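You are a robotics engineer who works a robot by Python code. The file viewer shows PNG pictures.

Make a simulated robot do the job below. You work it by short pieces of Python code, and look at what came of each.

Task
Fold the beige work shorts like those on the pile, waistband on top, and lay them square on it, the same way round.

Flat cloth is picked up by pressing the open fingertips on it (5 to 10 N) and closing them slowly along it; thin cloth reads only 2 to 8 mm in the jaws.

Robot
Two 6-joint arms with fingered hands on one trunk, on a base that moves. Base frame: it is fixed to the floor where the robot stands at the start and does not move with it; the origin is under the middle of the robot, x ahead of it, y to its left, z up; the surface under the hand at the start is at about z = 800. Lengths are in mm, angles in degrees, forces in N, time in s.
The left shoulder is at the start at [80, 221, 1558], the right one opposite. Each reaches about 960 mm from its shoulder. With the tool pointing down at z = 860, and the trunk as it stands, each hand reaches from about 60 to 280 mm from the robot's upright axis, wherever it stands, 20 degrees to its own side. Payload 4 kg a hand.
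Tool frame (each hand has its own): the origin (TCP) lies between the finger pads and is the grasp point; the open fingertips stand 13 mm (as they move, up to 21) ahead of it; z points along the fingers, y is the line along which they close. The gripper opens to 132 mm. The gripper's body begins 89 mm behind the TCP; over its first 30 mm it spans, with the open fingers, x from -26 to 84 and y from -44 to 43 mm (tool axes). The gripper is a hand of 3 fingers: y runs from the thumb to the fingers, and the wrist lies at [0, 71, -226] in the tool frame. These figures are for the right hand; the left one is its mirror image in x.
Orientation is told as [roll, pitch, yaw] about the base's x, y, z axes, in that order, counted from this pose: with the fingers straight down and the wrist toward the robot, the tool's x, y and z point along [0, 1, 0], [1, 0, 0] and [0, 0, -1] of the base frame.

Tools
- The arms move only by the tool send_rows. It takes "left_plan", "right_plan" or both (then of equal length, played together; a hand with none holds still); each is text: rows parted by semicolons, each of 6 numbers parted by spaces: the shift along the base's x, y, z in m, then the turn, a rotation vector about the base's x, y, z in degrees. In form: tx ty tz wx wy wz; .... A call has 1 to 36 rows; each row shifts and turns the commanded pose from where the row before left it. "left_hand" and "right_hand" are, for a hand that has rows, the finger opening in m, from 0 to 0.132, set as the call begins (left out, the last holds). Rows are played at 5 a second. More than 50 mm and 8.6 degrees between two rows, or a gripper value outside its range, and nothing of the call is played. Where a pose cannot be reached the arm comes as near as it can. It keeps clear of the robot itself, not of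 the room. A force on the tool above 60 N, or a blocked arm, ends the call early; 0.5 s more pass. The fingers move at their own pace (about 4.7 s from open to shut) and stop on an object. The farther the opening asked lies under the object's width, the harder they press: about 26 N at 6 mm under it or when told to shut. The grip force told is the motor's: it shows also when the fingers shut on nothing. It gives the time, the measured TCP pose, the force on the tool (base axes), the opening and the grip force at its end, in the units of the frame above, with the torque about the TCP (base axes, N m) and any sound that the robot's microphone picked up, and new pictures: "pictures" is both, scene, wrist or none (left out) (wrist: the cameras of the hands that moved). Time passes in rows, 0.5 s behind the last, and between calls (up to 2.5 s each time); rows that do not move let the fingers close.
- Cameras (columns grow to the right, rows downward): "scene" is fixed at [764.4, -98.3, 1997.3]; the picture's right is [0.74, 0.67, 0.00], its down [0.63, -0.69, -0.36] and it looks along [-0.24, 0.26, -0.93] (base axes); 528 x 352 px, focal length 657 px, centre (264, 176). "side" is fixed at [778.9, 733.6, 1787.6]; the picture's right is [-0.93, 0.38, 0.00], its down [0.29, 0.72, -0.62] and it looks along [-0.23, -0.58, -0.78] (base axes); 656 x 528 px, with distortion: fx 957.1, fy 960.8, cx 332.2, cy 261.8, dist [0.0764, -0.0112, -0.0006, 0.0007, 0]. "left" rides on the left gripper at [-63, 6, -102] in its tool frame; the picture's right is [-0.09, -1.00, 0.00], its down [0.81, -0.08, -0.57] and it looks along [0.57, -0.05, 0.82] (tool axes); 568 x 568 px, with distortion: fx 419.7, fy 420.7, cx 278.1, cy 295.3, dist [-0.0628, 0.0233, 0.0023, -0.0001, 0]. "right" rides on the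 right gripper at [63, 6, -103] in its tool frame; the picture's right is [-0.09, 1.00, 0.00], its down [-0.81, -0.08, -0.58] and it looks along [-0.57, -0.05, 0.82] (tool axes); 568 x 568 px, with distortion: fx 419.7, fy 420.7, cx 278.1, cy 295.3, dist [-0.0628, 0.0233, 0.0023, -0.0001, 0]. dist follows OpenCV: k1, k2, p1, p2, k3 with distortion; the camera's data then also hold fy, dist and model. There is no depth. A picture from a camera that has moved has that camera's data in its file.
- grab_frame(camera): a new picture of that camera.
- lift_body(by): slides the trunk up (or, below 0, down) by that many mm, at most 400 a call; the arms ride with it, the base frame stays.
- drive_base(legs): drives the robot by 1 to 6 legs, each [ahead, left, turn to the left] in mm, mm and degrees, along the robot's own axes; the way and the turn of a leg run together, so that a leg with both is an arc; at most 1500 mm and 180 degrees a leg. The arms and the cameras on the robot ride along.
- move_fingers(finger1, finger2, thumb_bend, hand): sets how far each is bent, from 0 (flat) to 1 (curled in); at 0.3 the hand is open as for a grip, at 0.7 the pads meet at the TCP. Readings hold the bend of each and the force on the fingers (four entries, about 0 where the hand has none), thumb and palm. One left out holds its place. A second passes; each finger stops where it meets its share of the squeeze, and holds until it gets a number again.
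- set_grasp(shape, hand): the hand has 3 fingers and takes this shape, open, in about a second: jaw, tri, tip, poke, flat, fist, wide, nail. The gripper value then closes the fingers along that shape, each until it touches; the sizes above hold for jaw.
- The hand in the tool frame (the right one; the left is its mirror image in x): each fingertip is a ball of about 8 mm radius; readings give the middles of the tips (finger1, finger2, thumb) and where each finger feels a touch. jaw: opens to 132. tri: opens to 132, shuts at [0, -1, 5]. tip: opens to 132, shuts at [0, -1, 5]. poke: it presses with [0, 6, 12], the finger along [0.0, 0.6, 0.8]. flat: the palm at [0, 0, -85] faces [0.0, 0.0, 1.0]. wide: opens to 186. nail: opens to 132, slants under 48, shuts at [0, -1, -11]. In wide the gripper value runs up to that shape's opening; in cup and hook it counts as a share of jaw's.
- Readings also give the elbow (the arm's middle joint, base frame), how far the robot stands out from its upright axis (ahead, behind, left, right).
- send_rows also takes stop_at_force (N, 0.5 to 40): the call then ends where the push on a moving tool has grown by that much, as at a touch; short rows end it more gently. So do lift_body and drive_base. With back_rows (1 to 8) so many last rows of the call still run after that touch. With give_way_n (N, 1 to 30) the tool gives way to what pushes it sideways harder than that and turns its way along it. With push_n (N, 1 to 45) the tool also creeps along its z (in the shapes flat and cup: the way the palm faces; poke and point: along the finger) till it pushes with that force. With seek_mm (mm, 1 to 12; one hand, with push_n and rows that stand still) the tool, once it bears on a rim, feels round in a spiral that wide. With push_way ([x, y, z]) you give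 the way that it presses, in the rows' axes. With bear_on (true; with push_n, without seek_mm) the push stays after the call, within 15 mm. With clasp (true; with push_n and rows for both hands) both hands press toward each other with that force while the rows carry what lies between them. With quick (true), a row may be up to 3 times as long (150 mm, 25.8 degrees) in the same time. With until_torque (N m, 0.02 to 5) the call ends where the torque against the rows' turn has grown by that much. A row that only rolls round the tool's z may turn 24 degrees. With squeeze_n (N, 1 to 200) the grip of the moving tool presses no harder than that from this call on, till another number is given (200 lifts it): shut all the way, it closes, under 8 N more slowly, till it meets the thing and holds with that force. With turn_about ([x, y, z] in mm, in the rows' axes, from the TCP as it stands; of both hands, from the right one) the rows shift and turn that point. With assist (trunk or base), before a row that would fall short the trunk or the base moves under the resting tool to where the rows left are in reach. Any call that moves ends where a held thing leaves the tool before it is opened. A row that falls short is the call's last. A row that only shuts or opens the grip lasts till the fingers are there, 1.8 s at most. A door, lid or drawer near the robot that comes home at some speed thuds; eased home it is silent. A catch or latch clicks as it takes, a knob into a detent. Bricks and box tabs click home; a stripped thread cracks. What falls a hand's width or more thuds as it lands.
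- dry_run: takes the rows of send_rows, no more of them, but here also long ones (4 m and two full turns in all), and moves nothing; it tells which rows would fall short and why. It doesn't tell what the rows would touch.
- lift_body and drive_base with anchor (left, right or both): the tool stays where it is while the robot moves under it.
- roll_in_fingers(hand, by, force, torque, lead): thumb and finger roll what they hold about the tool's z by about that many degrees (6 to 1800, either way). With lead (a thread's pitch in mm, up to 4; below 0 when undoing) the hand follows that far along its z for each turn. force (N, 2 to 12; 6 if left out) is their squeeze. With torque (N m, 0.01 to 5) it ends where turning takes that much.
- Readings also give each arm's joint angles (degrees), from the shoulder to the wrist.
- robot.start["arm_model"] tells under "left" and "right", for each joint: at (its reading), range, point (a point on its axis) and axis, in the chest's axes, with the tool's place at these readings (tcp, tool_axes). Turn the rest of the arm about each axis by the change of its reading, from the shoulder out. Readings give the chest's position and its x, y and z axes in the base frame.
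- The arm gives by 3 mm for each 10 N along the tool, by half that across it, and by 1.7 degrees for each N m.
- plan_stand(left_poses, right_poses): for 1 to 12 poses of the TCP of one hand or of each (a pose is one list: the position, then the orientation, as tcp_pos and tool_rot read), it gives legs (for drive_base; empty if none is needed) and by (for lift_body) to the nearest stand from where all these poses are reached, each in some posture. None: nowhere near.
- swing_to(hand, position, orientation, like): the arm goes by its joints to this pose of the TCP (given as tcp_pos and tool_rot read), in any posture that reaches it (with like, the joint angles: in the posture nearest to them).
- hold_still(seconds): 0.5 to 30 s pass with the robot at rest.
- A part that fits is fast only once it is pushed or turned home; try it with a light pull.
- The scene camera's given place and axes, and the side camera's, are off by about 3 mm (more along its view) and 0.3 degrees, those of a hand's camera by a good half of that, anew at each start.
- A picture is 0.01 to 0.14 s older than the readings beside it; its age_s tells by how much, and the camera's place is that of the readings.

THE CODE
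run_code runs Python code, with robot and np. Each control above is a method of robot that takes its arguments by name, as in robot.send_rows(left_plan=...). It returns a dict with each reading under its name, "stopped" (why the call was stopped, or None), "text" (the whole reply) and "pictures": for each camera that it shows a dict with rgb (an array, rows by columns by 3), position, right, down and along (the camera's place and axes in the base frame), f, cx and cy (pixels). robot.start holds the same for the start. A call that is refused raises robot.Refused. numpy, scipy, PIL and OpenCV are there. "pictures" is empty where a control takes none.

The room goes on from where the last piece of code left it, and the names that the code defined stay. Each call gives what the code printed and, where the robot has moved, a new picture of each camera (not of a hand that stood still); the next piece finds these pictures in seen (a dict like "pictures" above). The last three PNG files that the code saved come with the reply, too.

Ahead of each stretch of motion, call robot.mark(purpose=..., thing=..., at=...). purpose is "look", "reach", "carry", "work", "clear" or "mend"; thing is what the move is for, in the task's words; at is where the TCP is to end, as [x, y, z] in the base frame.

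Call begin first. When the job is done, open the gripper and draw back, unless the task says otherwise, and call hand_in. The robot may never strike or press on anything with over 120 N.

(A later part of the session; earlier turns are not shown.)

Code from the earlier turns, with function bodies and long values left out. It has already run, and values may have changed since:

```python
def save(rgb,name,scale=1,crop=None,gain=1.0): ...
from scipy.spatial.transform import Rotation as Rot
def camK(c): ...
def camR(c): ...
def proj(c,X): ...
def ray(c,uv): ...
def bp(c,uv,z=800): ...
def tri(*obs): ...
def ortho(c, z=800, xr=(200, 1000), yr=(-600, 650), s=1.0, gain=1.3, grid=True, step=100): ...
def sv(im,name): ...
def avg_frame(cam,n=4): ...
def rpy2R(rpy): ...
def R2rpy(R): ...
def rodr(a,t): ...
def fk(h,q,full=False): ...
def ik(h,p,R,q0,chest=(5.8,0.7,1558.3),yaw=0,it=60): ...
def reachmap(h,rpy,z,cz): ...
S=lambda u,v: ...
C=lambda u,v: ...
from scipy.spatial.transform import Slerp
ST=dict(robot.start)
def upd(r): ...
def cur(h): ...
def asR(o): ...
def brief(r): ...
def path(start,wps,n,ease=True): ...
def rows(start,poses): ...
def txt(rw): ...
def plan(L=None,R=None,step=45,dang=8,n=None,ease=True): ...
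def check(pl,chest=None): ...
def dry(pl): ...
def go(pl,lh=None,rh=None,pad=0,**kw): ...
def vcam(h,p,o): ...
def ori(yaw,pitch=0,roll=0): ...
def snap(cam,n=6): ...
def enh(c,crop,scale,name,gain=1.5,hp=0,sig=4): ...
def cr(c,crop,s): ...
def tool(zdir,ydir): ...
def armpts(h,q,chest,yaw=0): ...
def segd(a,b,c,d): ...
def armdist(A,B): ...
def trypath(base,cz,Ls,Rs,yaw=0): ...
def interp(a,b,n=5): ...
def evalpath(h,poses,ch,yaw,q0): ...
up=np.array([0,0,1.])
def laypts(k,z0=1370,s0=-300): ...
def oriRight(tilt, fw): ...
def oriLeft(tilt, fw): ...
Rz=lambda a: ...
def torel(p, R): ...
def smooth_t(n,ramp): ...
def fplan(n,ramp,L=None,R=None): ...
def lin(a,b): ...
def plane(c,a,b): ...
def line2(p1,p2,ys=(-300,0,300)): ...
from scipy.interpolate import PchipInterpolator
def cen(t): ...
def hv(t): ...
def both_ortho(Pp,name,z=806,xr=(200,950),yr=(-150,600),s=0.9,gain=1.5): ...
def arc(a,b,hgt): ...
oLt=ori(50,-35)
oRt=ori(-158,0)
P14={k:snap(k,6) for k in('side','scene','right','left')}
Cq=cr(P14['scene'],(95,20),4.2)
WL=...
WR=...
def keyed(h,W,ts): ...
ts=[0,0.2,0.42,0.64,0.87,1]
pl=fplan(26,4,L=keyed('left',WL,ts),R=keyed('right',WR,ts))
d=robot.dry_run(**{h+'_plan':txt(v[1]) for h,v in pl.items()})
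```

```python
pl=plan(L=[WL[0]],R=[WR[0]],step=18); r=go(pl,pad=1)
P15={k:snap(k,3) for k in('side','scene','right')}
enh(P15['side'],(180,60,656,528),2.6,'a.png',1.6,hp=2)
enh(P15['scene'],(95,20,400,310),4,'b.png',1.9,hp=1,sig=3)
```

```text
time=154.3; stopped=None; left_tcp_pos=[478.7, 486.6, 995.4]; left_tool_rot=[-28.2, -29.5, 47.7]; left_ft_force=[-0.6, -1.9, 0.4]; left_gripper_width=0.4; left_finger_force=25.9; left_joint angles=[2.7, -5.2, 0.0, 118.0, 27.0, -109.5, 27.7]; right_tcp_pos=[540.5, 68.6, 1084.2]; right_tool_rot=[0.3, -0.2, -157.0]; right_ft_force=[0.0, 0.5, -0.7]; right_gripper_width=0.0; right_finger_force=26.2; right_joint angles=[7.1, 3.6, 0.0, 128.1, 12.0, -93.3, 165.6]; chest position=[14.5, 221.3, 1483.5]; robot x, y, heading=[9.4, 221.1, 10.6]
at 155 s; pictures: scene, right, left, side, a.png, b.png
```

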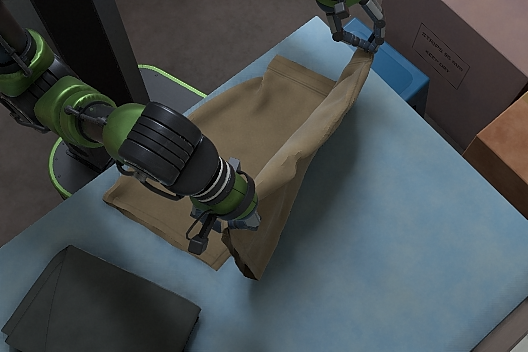

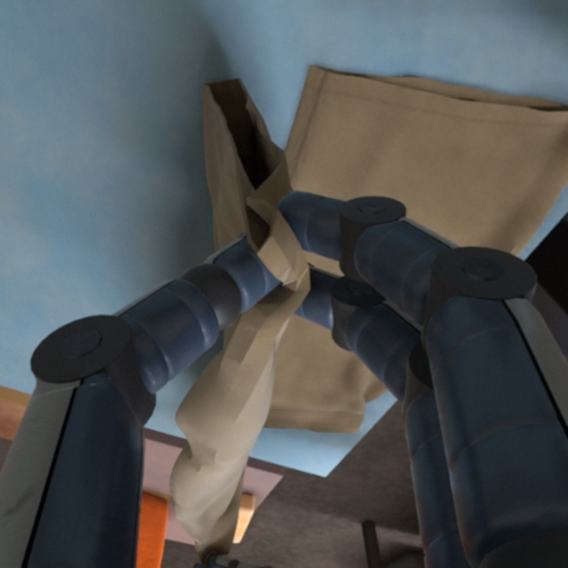

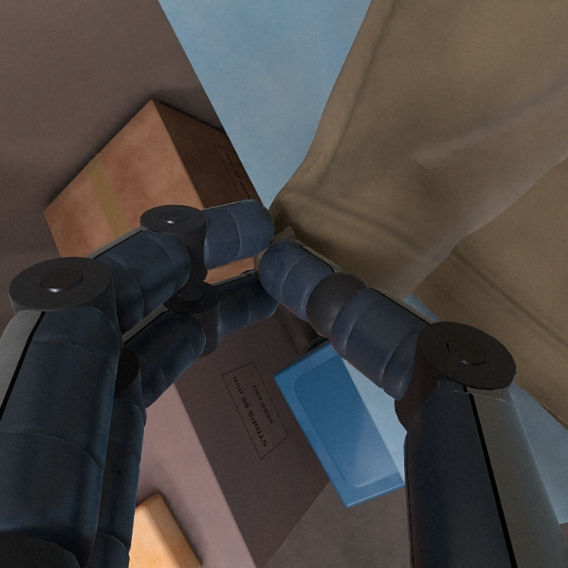

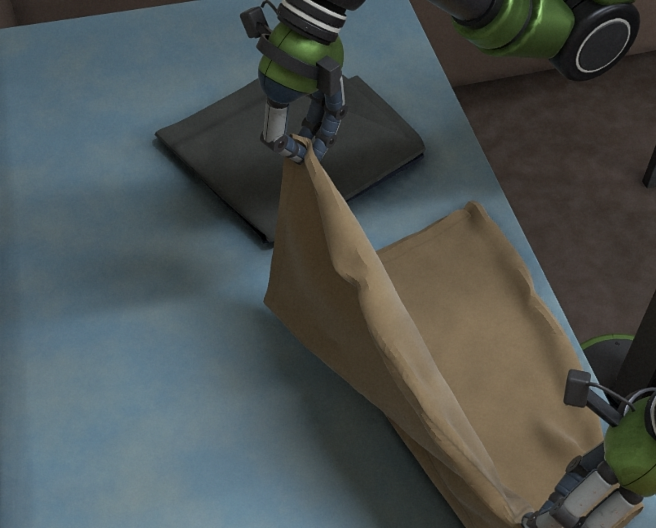

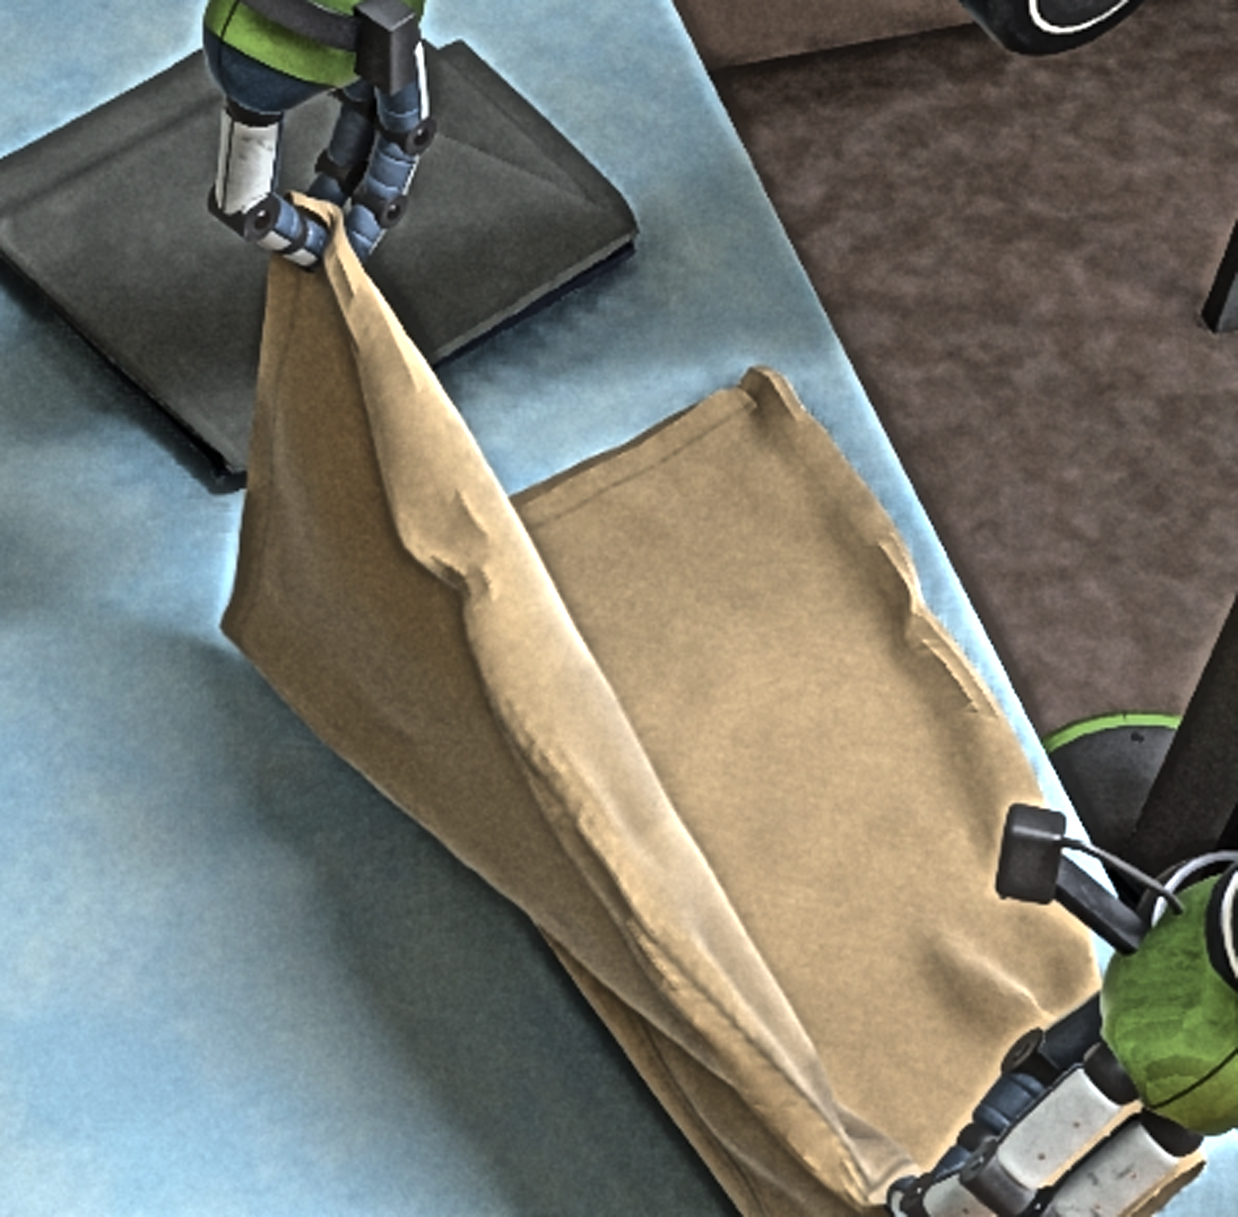

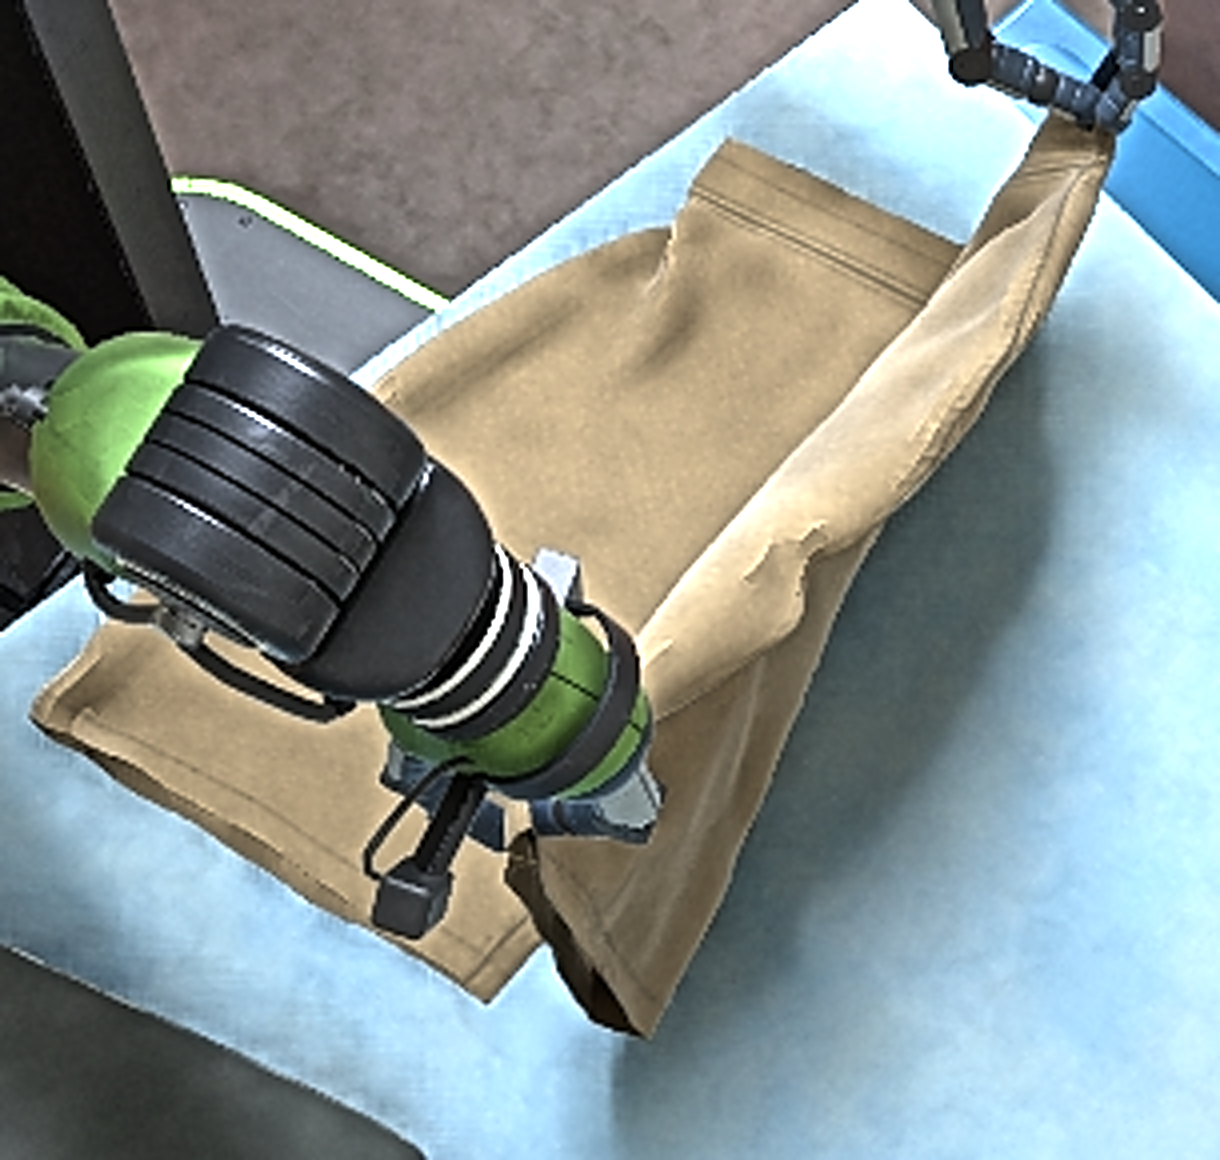

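```python
ts=[0,0.27,0.55,0.83,1]
pl=fplan(22,3,L=keyed('left',WL[1:],ts),R=keyed('right',WR[1:],ts)); check(pl)
d=robot.dry_run(**{h+'_plan':txt(v[1]) for h,v in pl.items()}); print(d['text'][:200])
if 'would fall short' not in d['text']:
    r=go(pl,pad=1)
    P15={k:snap(k,6) for k in('side','scene')}
    enh(P15['side'],(300,190,656,528),3.7,'a.png',1.6,hp=3)
    enh(P15['scene'],(95,30,355,285),5,'b.png',1.7,hp=2,sig=3)
    sv(np.hstack([ortho(P15[k],z=822,xr=(200,700),yr=(-60,560),s=1.05,gain=1.6) for k in('scene','side')]),'c.png')
```

```text
left max step 13.1 7.2
right max step 20.1 1.6
left rows 22 worst 0.2 at 1 q_end [-23.8 -18.8   0.  107.3 -37.7 -96.8 -60.2]
right rows 22 worst 0.3 at 9 q_end [  4.  -28.1   0.  116.5   4.5 -68.7 164.5]
every row is in reach
left fingertips at the last pose, as now bent (base frame): [[320.0, 450.0, 840.0], [342.0, 459.0, 845.0], [328.0, 465.0, 844.0]]
right fingertips at the last pose, as now bent (
time=161.4; stopped=None; left_tcp_pos=[328.8, 461.2, 846.4]; left_tool_rot=[11.5, -3.0, -76.2]; left_ft_force=[1.1, 0.4, 0.4]; left_gripper_width=0.4; left_finger_force=26.4; left_joint angles=[-24.3, -18.7, 0.0, 107.5, -37.7, -97.1, -60.3]; right_tcp_pos=[318.3, 33.3, 852.3]; right_tool_rot=[0.5, -19.3, -159.6]; right_ft_force=[-0.1, 0.1, 1.0]; right_gripper_width=0.0; right_finger_force=25.6; right_joint angles=[5.3, -28.8, 0.0, 117.2, 5.2, -68.2, 163.8]; chest position=[12.5, 220.9, 1483.5]; robot x, y, heading=[9.4, 221.1, 10.6]
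at 161 s; pictures: scene, right, left, side, a.png, b.png, c.png
```

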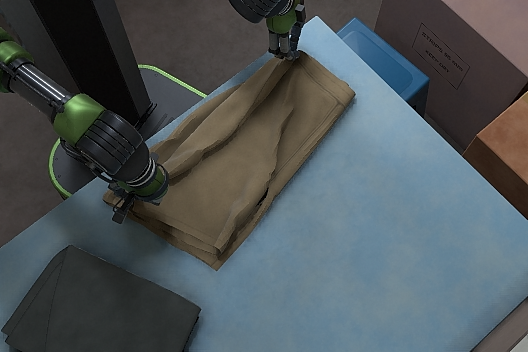

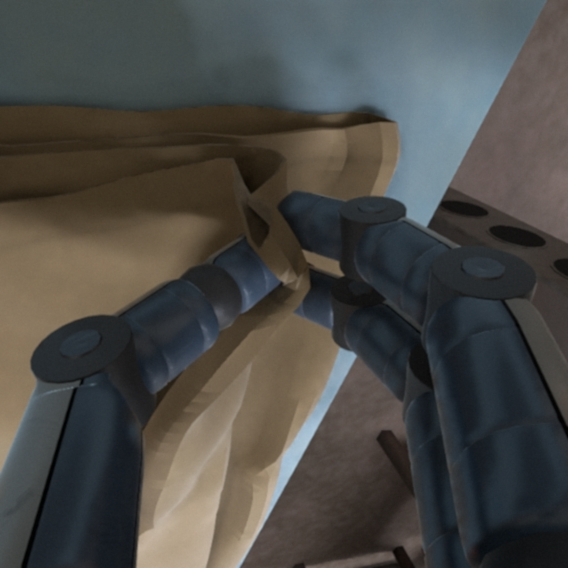

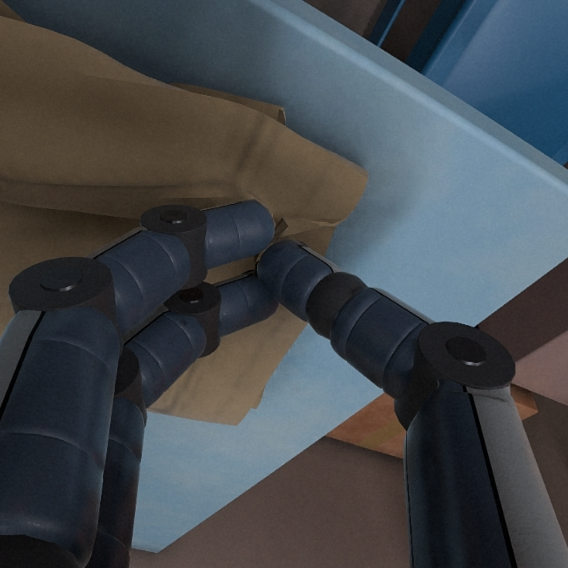

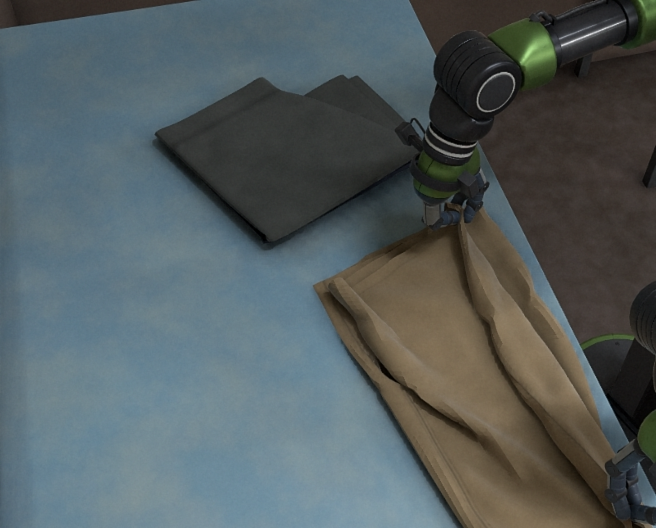

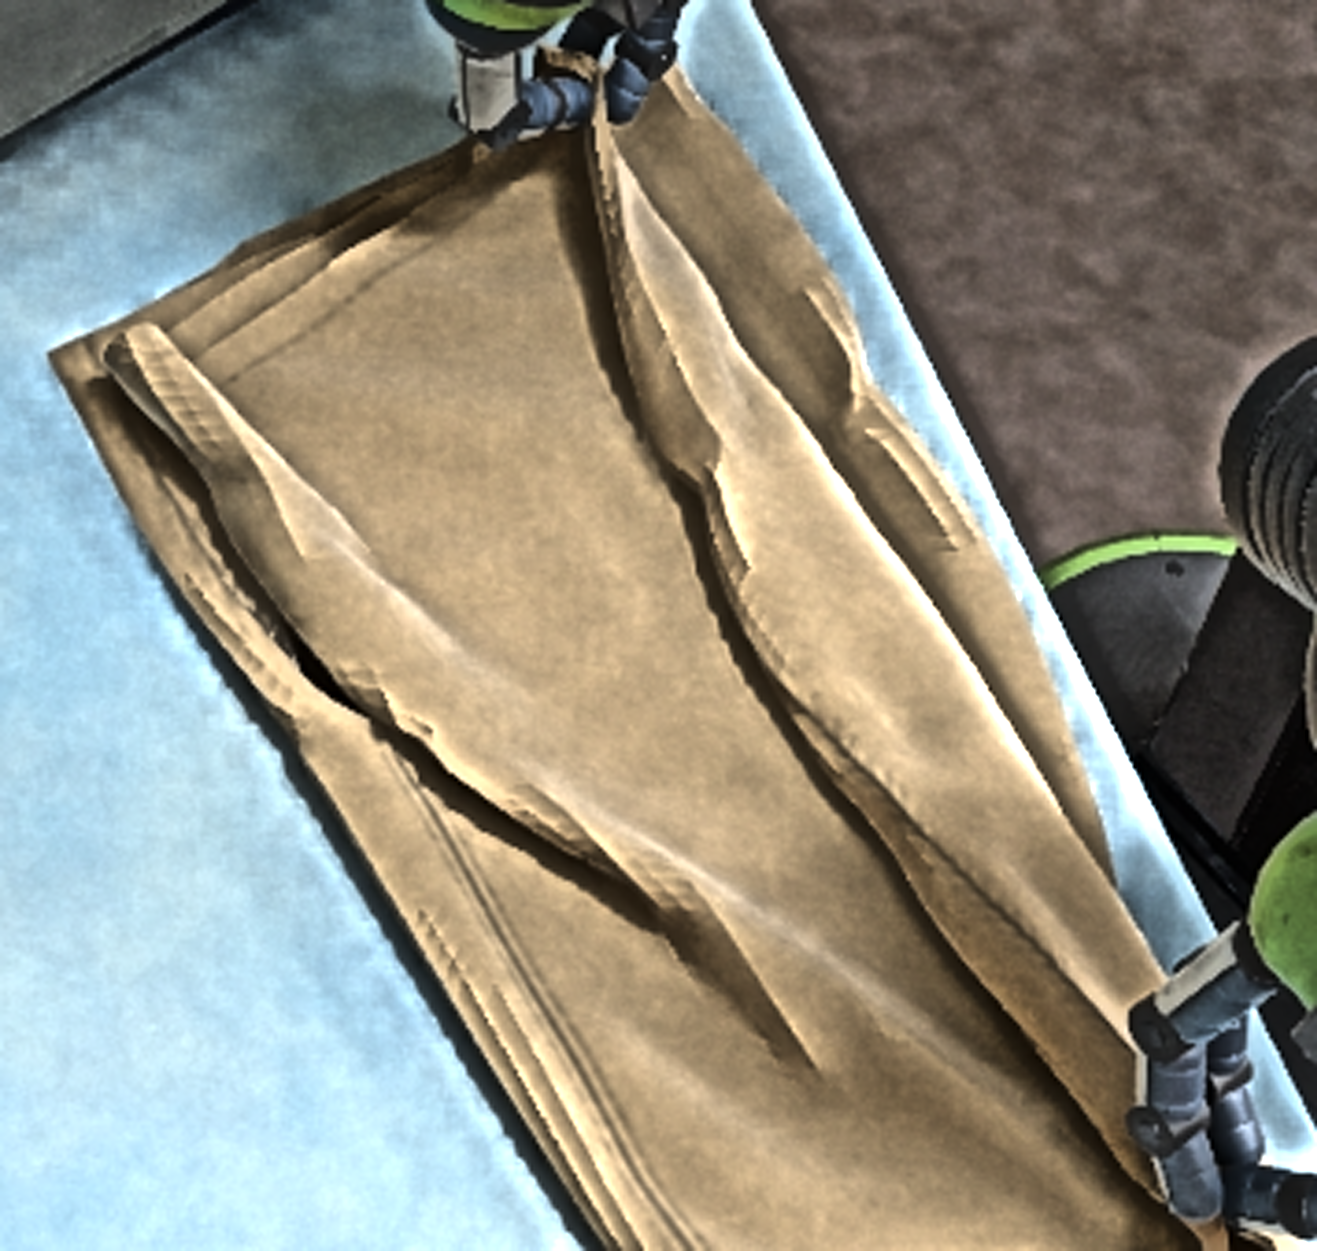

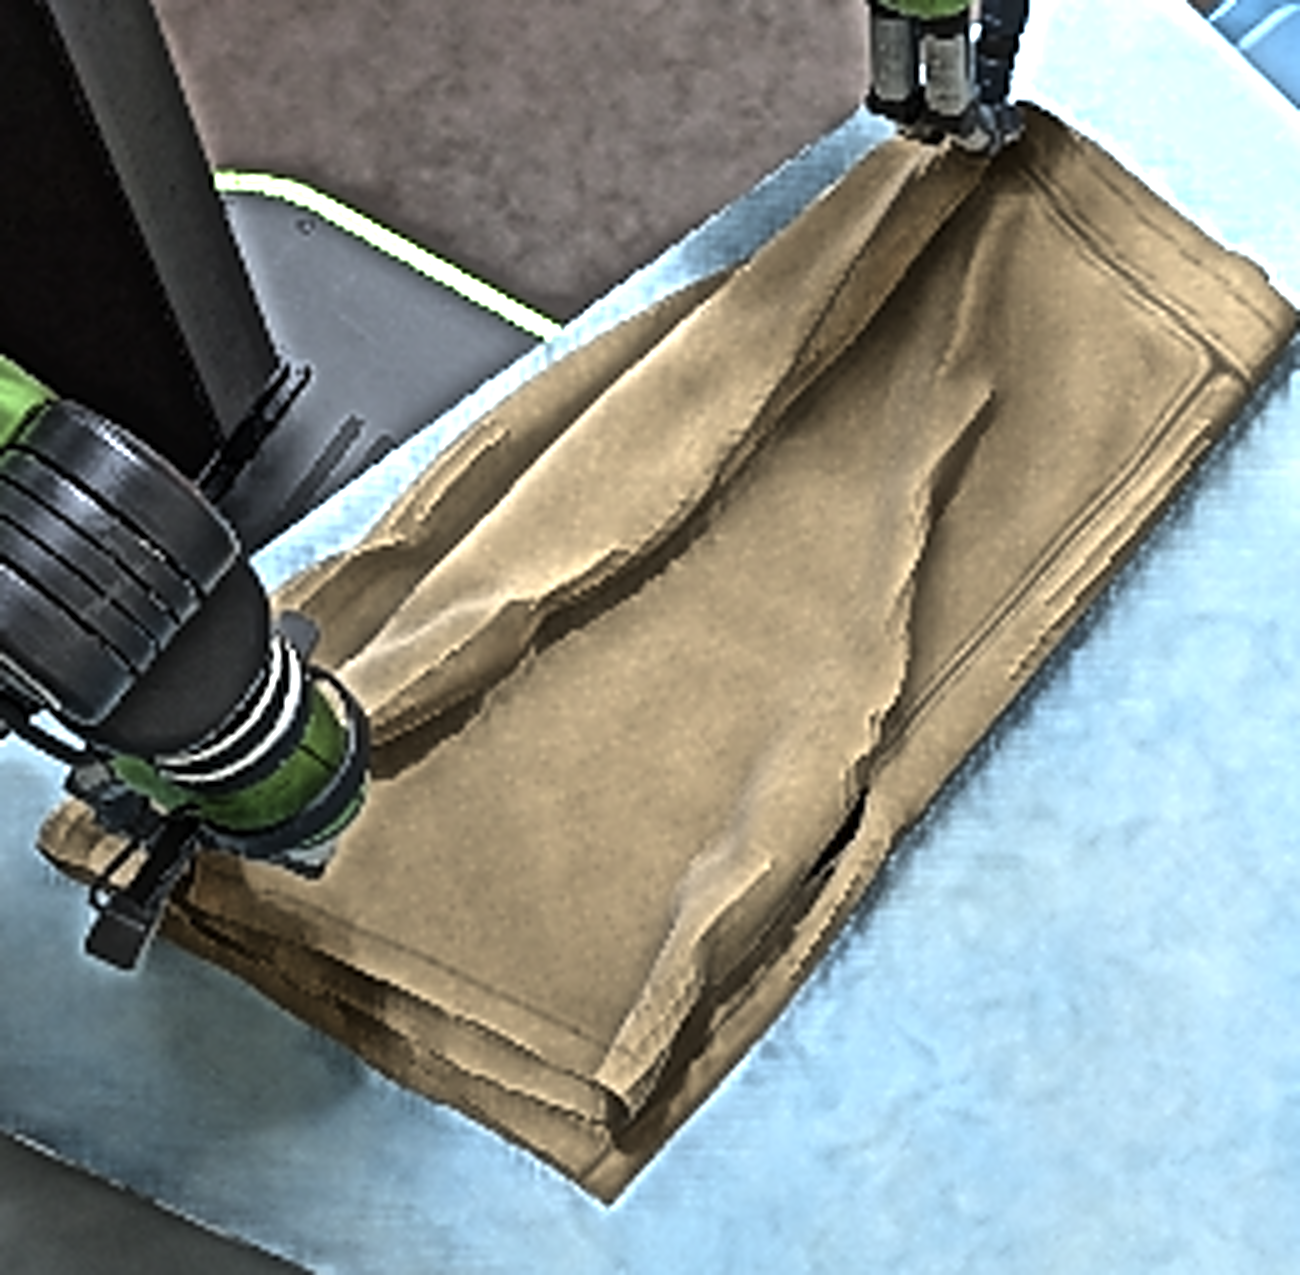

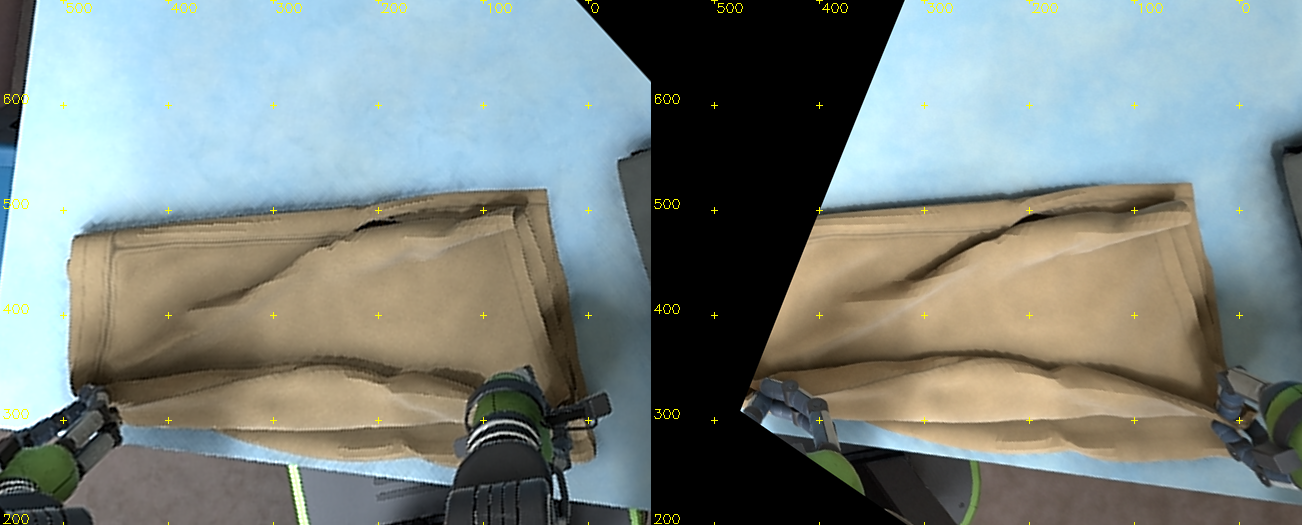

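```python
pl=plan(L=[([296,448,834],ori(-80,-12))],R=[([302,17,840],ori(-158,18,-8))],step=12); check(pl)
d=robot.dry_run(**{h+'_plan':txt(v[1]) for h,v in pl.items()}); print(d['text'][:200])
if 'would fall short' not in d['text']:
    r=go(pl)
    robot.mark(purpose='clear',thing='corners of the folded half',at=[345,60,915])
    r=upd(robot.send_rows(left_plan=txt(np.array([[0,0,0.002,0,0,0]]*3)),right_plan=txt(np.array([[0,0,0.002,0,0,0]]*3)),left_hand=0.04,right_hand=0.04))
    pL,RL=cur('left'); pR,RR=cur('right')
    pl=plan(L=[(pL+[2,5,35],RL),([350,470,915],ori(-82,-12))],R=[(pR+[8,0,35],RR),([360,110,915],ori(-160,10,-4))],step=35); check(pl)
    d=robot.dry_run(**{h+'_plan':txt(v[1]) for h,v in pl.items()}); print(d['text'][:200])
    if 'would fall short' not in d['text']:
        r=go(pl,pad=1)
    P15={k:snap(k,6) for k in('side','scene')}
    sv(np.hstack([ortho(P15[k],z=822,xr=(200,700),yr=(-60,560),s=1.05,gain=1.6) for k in('scene','side')]),'c.png')
```

```text
left rows 4 worst 0.3 at 3 q_end [-29.2 -23.    0.  108.  -38.  -95.2 -57.1]
right rows 4 worst 0.2 at 3 q_end [  8.3 -30.1   0.  115.6   6.2 -66.2 159.5]
every row is in reach
left fingertips at the last pose, as now bent (base frame): [[286.0, 437.0, 828.0], [309.0, 445.0, 832.0], [295.0, 452.0, 832.0]]
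right fingertips at the last pose, as now bent (
time=162.8; stopped=None; left_tcp_pos=[295.1, 448.5, 833.7]; left_tool_rot=[11.9, -2.2, -80.6]; left_ft_force=[1.5, 0.7, 0.8]; left_gripper_width=0.4; left_finger_force=25.4; left_joint angles=[-30.1, -23.4, 0.0, 108.5, -38.1, -95.1, -56.9]; right_tcp_pos=[301.1, 17.1, 840.0]; right_tool_rot=[0.7, -19.7, -159.1]; right_ft_force=[0.6, 1.0, 0.9]; right_gripper_width=0.0; right_finger_force=26.2; right_joint angles=[9.7, -31.0, 0.0, 116.2, 6.8, -66.0, 158.3]; chest position=[11.9, 221.2, 1483.5]; robot x, y, heading=[9.4, 221.2, 10.6]
left rows 7 worst 0.2 at 6 q_end [ -21.3  -16.8    0.   117.   -40.4 -100.8  -74.5]
right rows 7 worst 48.9 at 6 q_end [-11.9 -24.    0.  124.3  -1.6 -71.3 172. ]
right hand would fall short: row 6, 7 (row 6: joint 6 at its end (1 is at the shoulder); short by 29.0 mm and 2.0 degrees; no clear posture reaches the last pose from here; it does with the base 100.0
at 164 s; pictures: scene, right, left, side, c.png
```

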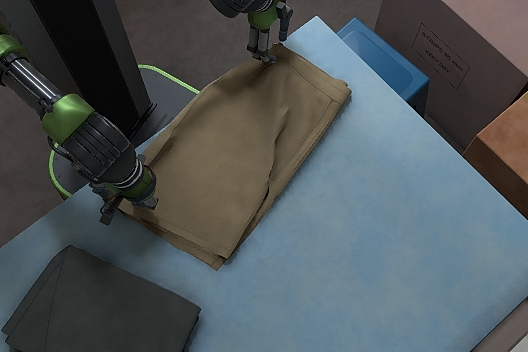

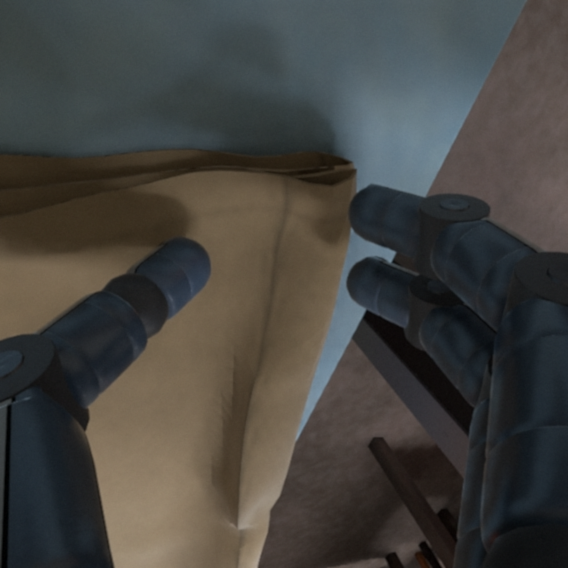

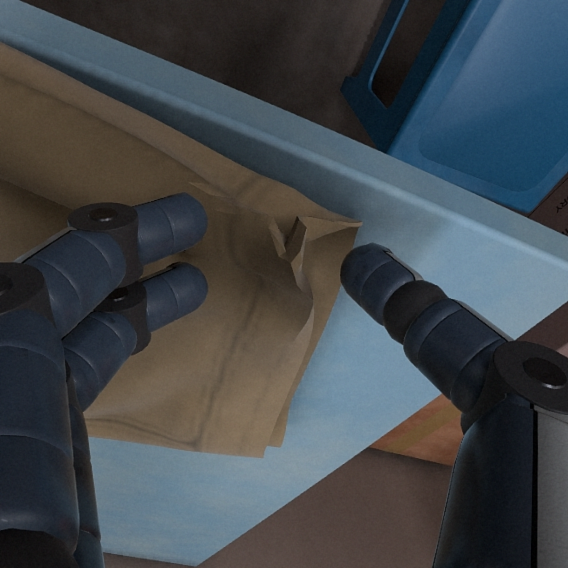

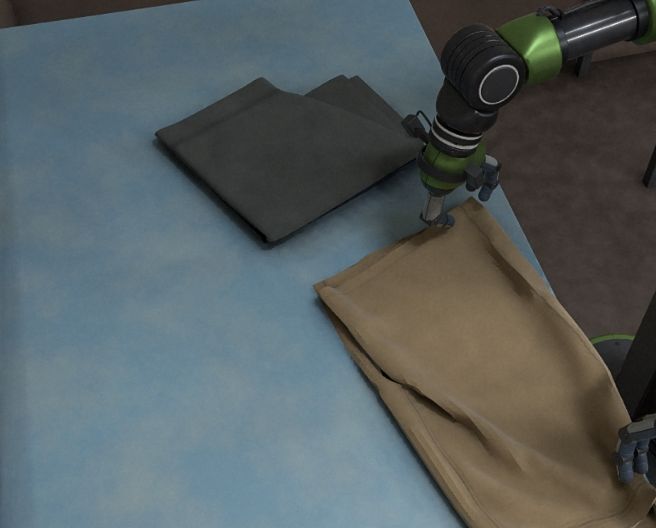

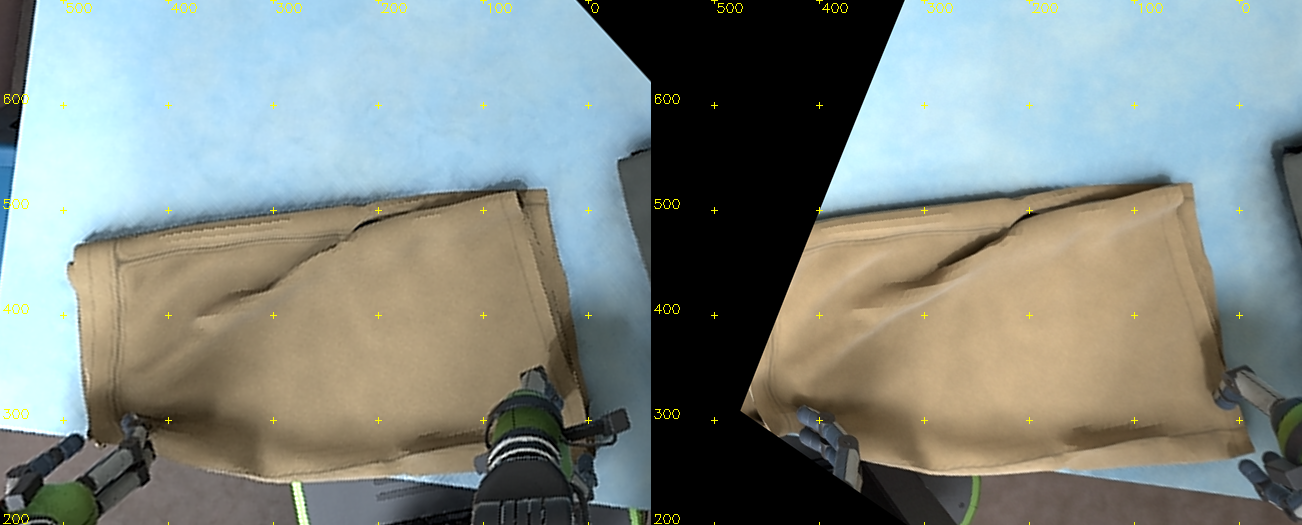

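```python
hh=np.array([-0.107,0.994,0]); nn_=np.array([0.994,0.107,0])
G=lambda s,b,z:hh*s+nn_*b+up*z
pL,RL=cur('left'); pR,RR=cur('right'); print(pL,pR)
WL=[(pL+[6,6,40],RL),([370,490,915],ori(-40,-36)),([415,500,920],ori(15,-42)),([440,495,910],ori(65,-22)),(G(428,488,885),oriLeft(2,4))]
WR=[(pR+[8,0,40],RR),([325,60,915],ori(-135,10,0)),([325,190,915],ori(-108,4,4)),([325,350,905],ori(-90,0,6)),(G(424,362,885),oriRight(5,0))]
ts=[0,0.12,0.36,0.6,0.82,1]
pl=fplan(32,2,L=keyed('left',WL,ts),R=keyed('right',WR,ts)); check(pl)
d=robot.dry_run(**{h+'_plan':txt(v[1]) for h,v in pl.items()}); print(d['text'][:700])
# the fold itself, in the model
def hump(t): 
    u=abs(2*t-1); return 1-u**1.7
T=np.linspace(0,1,11); ch=ST['chest position']; yw=ST['robot x, y, heading'][2]-0.2
fL=lambda t:(G(424-500*t,488,820+32*t+205*hump(t)),oriLeft(2+24*t,4+14*np.sin(np.pi*t)))
fR=lambda t:(G(424-500*t,362,820+32*t+205*hump(t)),oriRight(5+10*np.sin(np.pi*t)-10*t,0))
wl,ml,AL,ql=evalpath('left',[fL(t) for t in T],ch,yw,[10,-10,0,100,45,-80,80]); wr,mr,AR,qr=evalpath('right',[fR(t) for t in T],ch,yw,[-55,0,0,90,45,-60,130])
print(wl,ml,wr,mr,[round(armdist(a,b)) for a,b in zip(AL,AR)]); print(np.array(ql)); print(np.array(qr))
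```

```text
[295.3 448.2 839.3] [301.   16.8 845.8]
left max step 14.3 8.1
right max step 25.7 3.9
left rows 32 worst 0.2 at 2 q_end [  5.2   0.1   0.   95.8  42.5 -97.7  84.5]
right rows 32 worst 0.6 at 7 q_end [-50.4   3.6   0.   91.2  28.6 -59.1 137.8]
right hand would fall short: row 8, 9 (row 8: the arm would meet the robot's body; short by 8.0 mm and 4.0 degrees; the last pose is in reach with the trunk moved by -200.0 mm; with assist the robot looks for a place from which the rows are in reach)
left fingertips at the last pose, as now bent (base frame): [[449.0, 507.0, 880.0], [425.0, 504.0, 878.0], [443.0, 449.0, 882.0]]
right fingertips at the last pose, as now bent (base frame): [[330.0, 434.0, 878.0], [306.0, 432.0, 878.0], [312.0, 489.0, 884.0]]
0.3991129069074458 25.013898220329168 0.3718124201946913 2.2722602946513604 [125, 124, 122, 120, 119, 119, 119, 121, 123, 125, 126]
[[  4.6   1.   83.9  42.  -89.2  77.6]
 [ -1.4  -3.2  99.   44.8 -89.8  86.8]
 [ -8.1  -5.  109.3  45.7 -87.9  95.3]
 [-15.3  -4.7 115.6  44.7 -84.6 103.2]
 [-22.4  -3.  118.4  42.6 -80.8 110.1]
 [-29.   -0.5 117.6  40.3 -76.4 115.6]
 [-34.6   2.  112.3  39.4 -69.9 118.1]
 [-39.1   5.  103.5  40.7 -62.7 118.2]
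 [-42.7   9.2  91.1  45.2 -55.  115.2]
 [-45.5  15.6  73.3  54.7 -47.2 106.7]
 [-47.8  27.9  43.   75.3 -40.4  84.4]]
[[ -50.4    4.8   78.9   32.7  -49.5  130.8]
 [ -45.    -3.4   99.    33.2  -60.9  132.1]
 [ -38.4   -9.1  113.6   36.   -70.9  131.2]
 [ -30.3  -12.9  124.5   39.9  -80.4  129.1]
 [ -20.8  -15.4  132.2   44.4  -89.8  126.2]
 [ -10.5  -17.   136.6   48.5  -98.6  121.9]
 [   0.   -18.7  136.6   50.7 -105.2  114.2]
 [  10.   -20.   133.6   49.7 -110.2  104. ]
 [  18.9  -20.4  127.9   45.4 -112.7   91.9]
 [  26.6  -19.6  119.5   38.8 -111.9   78.8]
 [  33.3  -17.2  108.2   31.5 -107.1   66.2]]
at 164 s; pictures: scene, side
```

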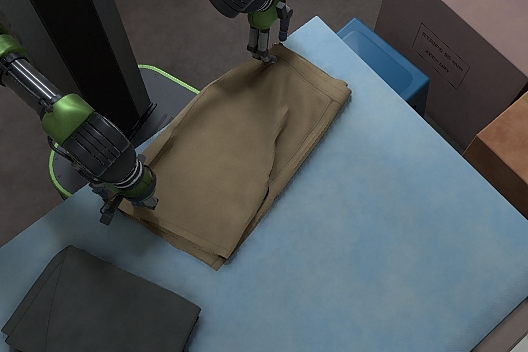

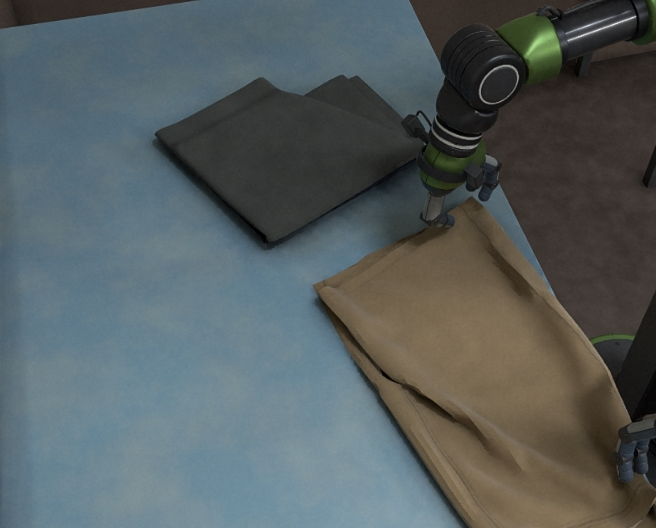

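```python
pl=plan(L=[(pL+[6,6,35],RL),([330,490,912],ori(-60,-26))],R=[(pR+[10,0,35],RR),([365,55,912],ori(-140,8,0))],step=30); check(pl)
d=robot.dry_run(**{h+'_plan':txt(v[1]) for h,v in pl.items()}); print(d['text'][:200])
if 'would fall short' not in d['text']:
    r=go(pl)
    robot.mark(purpose='reach',thing='waistband of the half-folded shorts',at=[440,478,818])
    r=upd(robot.drive_base(legs=[[-54,38,-18.6]])); brief(r)
    P16={k:snap(k,8) for k in('side','scene','left')}
    sv(np.hstack([ortho(P16[k],z=822,xr=(200,700),yr=(-60,560),s=1.05,gain=1.6) for k in('scene','side')]),'c.png')
```

```text
left rows 6 worst 0.2 at 5 q_end [-16.3 -25.4   0.  121.9 -34.1 -96.1 -50. ]
right rows 6 worst 0.3 at 5 q_end [ 12.3 -25.5   0.  124.1  25.9 -76.3 138.7]
every row is in reach
left fingertips at the last pose, as now bent (base frame): [[336.0, 460.0, 909.0], [355.0, 472.0, 919.0], [319.0, 515.0, 902.0]]
right fingertips at the last pose, as now bent (
time=166.0; stopped=None; left_tcp_pos=[330.4, 489.8, 912.3]; left_tool_rot=[23.0, -12.6, -62.3]; left_ft_force=[0.8, 0.0, 0.9]; left_gripper_width=40.3; left_finger_force=0.0; left_joint angles=[-17.6, -25.7, 0.0, 122.2, -34.4, -96.6, -49.0]; right_tcp_pos=[365.6, 55.4, 911.5]; right_tool_rot=[-4.9, -6.0, -139.7]; right_ft_force=[-0.6, -0.1, 0.6]; right_gripper_width=39.1; right_finger_force=0.1; right_joint angles=[13.3, -26.5, 0.0, 124.8, 26.2, -75.9, 137.9]; chest position=[12.3, 221.1, 1483.5]; robot x, y, heading=[9.4, 221.1, 10.6]
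time=167.6; stopped=None; left_tcp_pos=[347.0, 409.7, 912.1]; left_tool_rot=[23.0, -12.5, -80.9]; left_ft_force=[0.5, 0.4, 1.1]; left_gripper_width=40.3; left_finger_force=0.1; left_joint angles=[-17.6, -25.7, 0.0, 122.2, -34.4, -96.6, -49.0]; right_tcp_pos=[241.7, -14.0, 911.5]; right_tool_rot=[-4.9, -6.2, -158.3]; right_ft_force=[0.0, 0.6, 0.7]; right_gripper_width=39.1; right_finger_force=0.1; right_joint angles=[13.3, -26.5, 0.0, 124.9, 26.0, -76.0, 138.0]; chest position=[-39.8, 255.8, 1483.5]; robot x, y, heading=[-42.7, 258.2, -7.8]
at 168 s; pictures: scene, right, left, side, c.png
```

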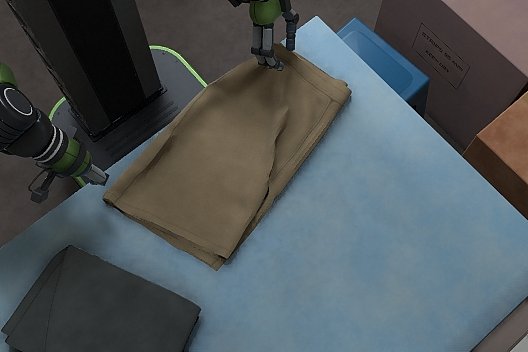

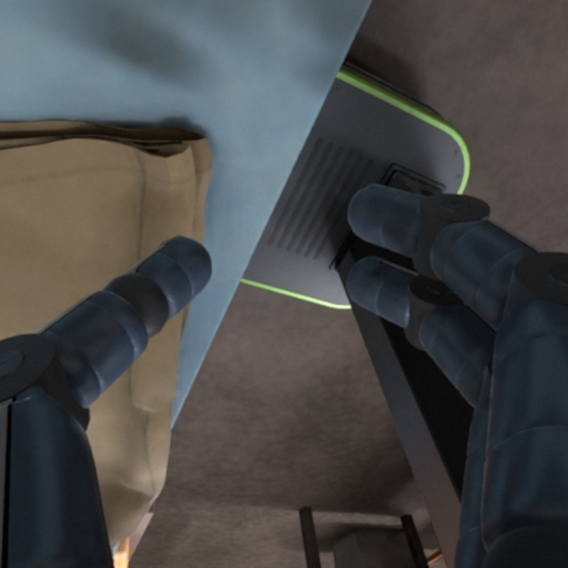

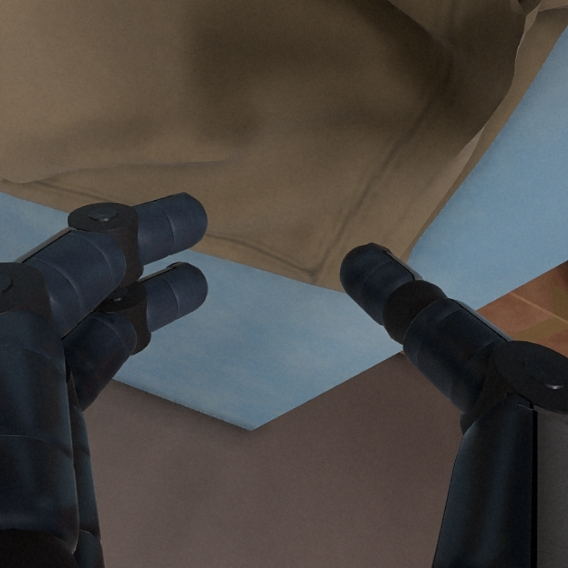

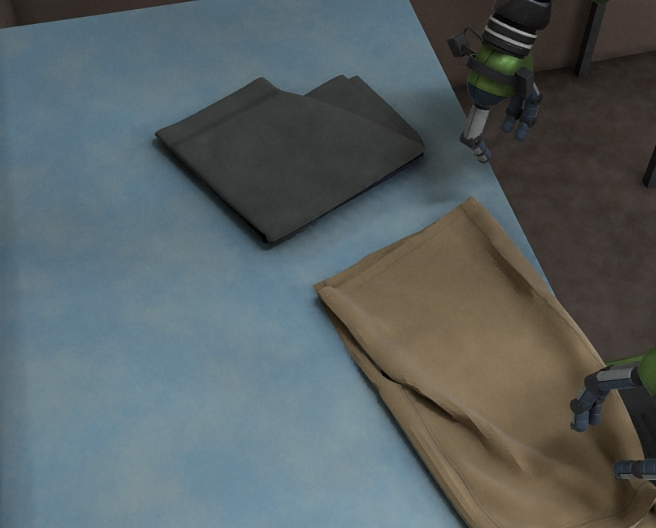

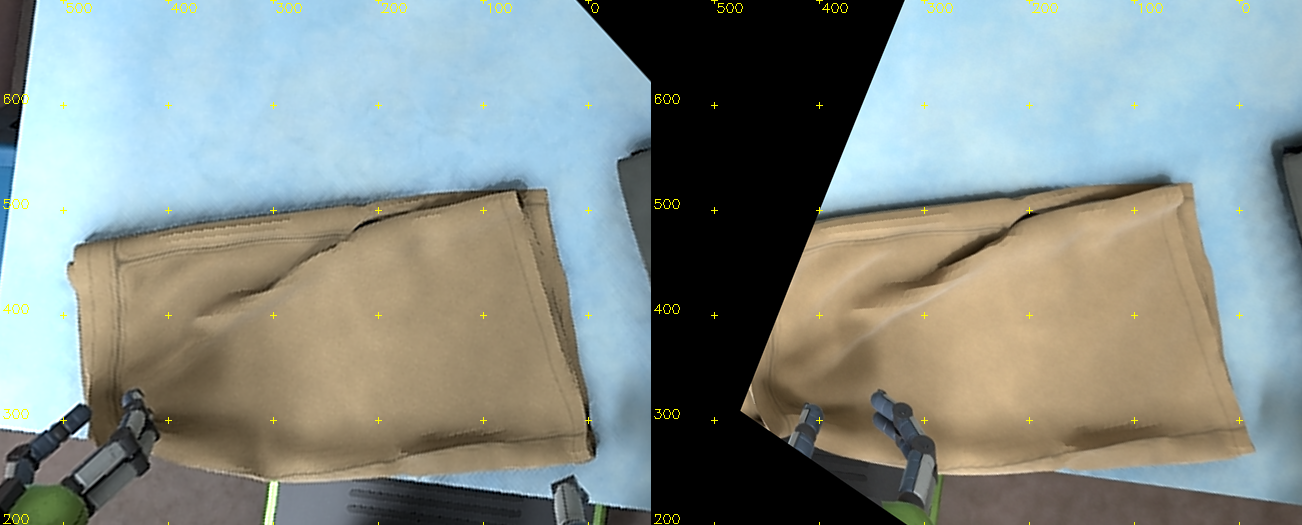

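```python
WL=[([390,455,920],ori(-38,-38)),([425,495,922],ori(15,-42)),([442,500,910],ori(65,-22)),(G(426,490,882),oriLeft(3,4))]
WR=[([285,60,915],ori(-138,4,0)),([310,190,915],ori(-112,2,4)),([318,350,905],ori(-92,0,6)),(G(420,362,882),oriRight(5,0))]
ts=[0,0.27,0.54,0.8,1]
pl=fplan(28,2,L=keyed('left',WL,ts),R=keyed('right',WR,ts)); check(pl)
d=robot.dry_run(**{h+'_plan':txt(v[1]) for h,v in pl.items()}); print(d['text'][:500])
if 'would fall short' not in d['text']:
    r=go(pl,lh=0.056,rh=0.056)
    P17={k:snap(k,8) for k in('right','left','scene')}
    enh(P17['left'],(120,60,460,440),3.2,'a.png',2.4,hp=3)
    enh(P17['right'],(120,0,460,400),3.2,'b.png',2.2,hp=3)
```

```text
left max step 9.4 7.9
right max step 24.9 3.8
left rows 28 worst 0.1 at 0 q_end [ 22.8  -2.9   0.   98.2  43.4 -96.9  84.9]
right rows 28 worst 0.3 at 2 q_end [-54.8  13.5   0.   78.   36.8 -63.9 122.4]
every row is in reach
left fingertips at the last pose, as now bent (base frame): [[450.0, 505.0, 877.0], [426.0, 503.0, 875.0], [444.0, 447.0, 880.0]]
right fingertips at the last pose, as now bent (base frame): [[329.0, 431.0, 875.0], [305.0, 428.0, 875.0], [311.0, 486.0, 881.0]]
time=174.3; stopped=None; left_tcp_pos=[441.0, 476.9, 881.6]; left_tool_rot=[-3.7, 3.0, 96.4]; left_ft_force=[-1.4, -1.3, 2.0]; left_gripper_width=55.5; left_finger_force=0.1; left_joint angles=[22.3, -3.3, 0.0, 99.1, 43.4, -97.0, 85.5]; right_tcp_pos=[314.0, 457.3, 882.3]; right_tool_rot=[0.1, 4.9, -83.9]; right_ft_force=[-0.9, -0.5, -0.1]; right_gripper_width=55.1; right_finger_force=0.2; right_joint angles=[-55.0, 12.6, 0.0, 79.7, 36.2, -64.0, 123.2]; chest position=[-39.3, 258.4, 1483.5]; robot x, y, heading=[-42.9, 258.4, -7.8]
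at 174 s; pictures: scene, right, left, side, a.png, b.png
```

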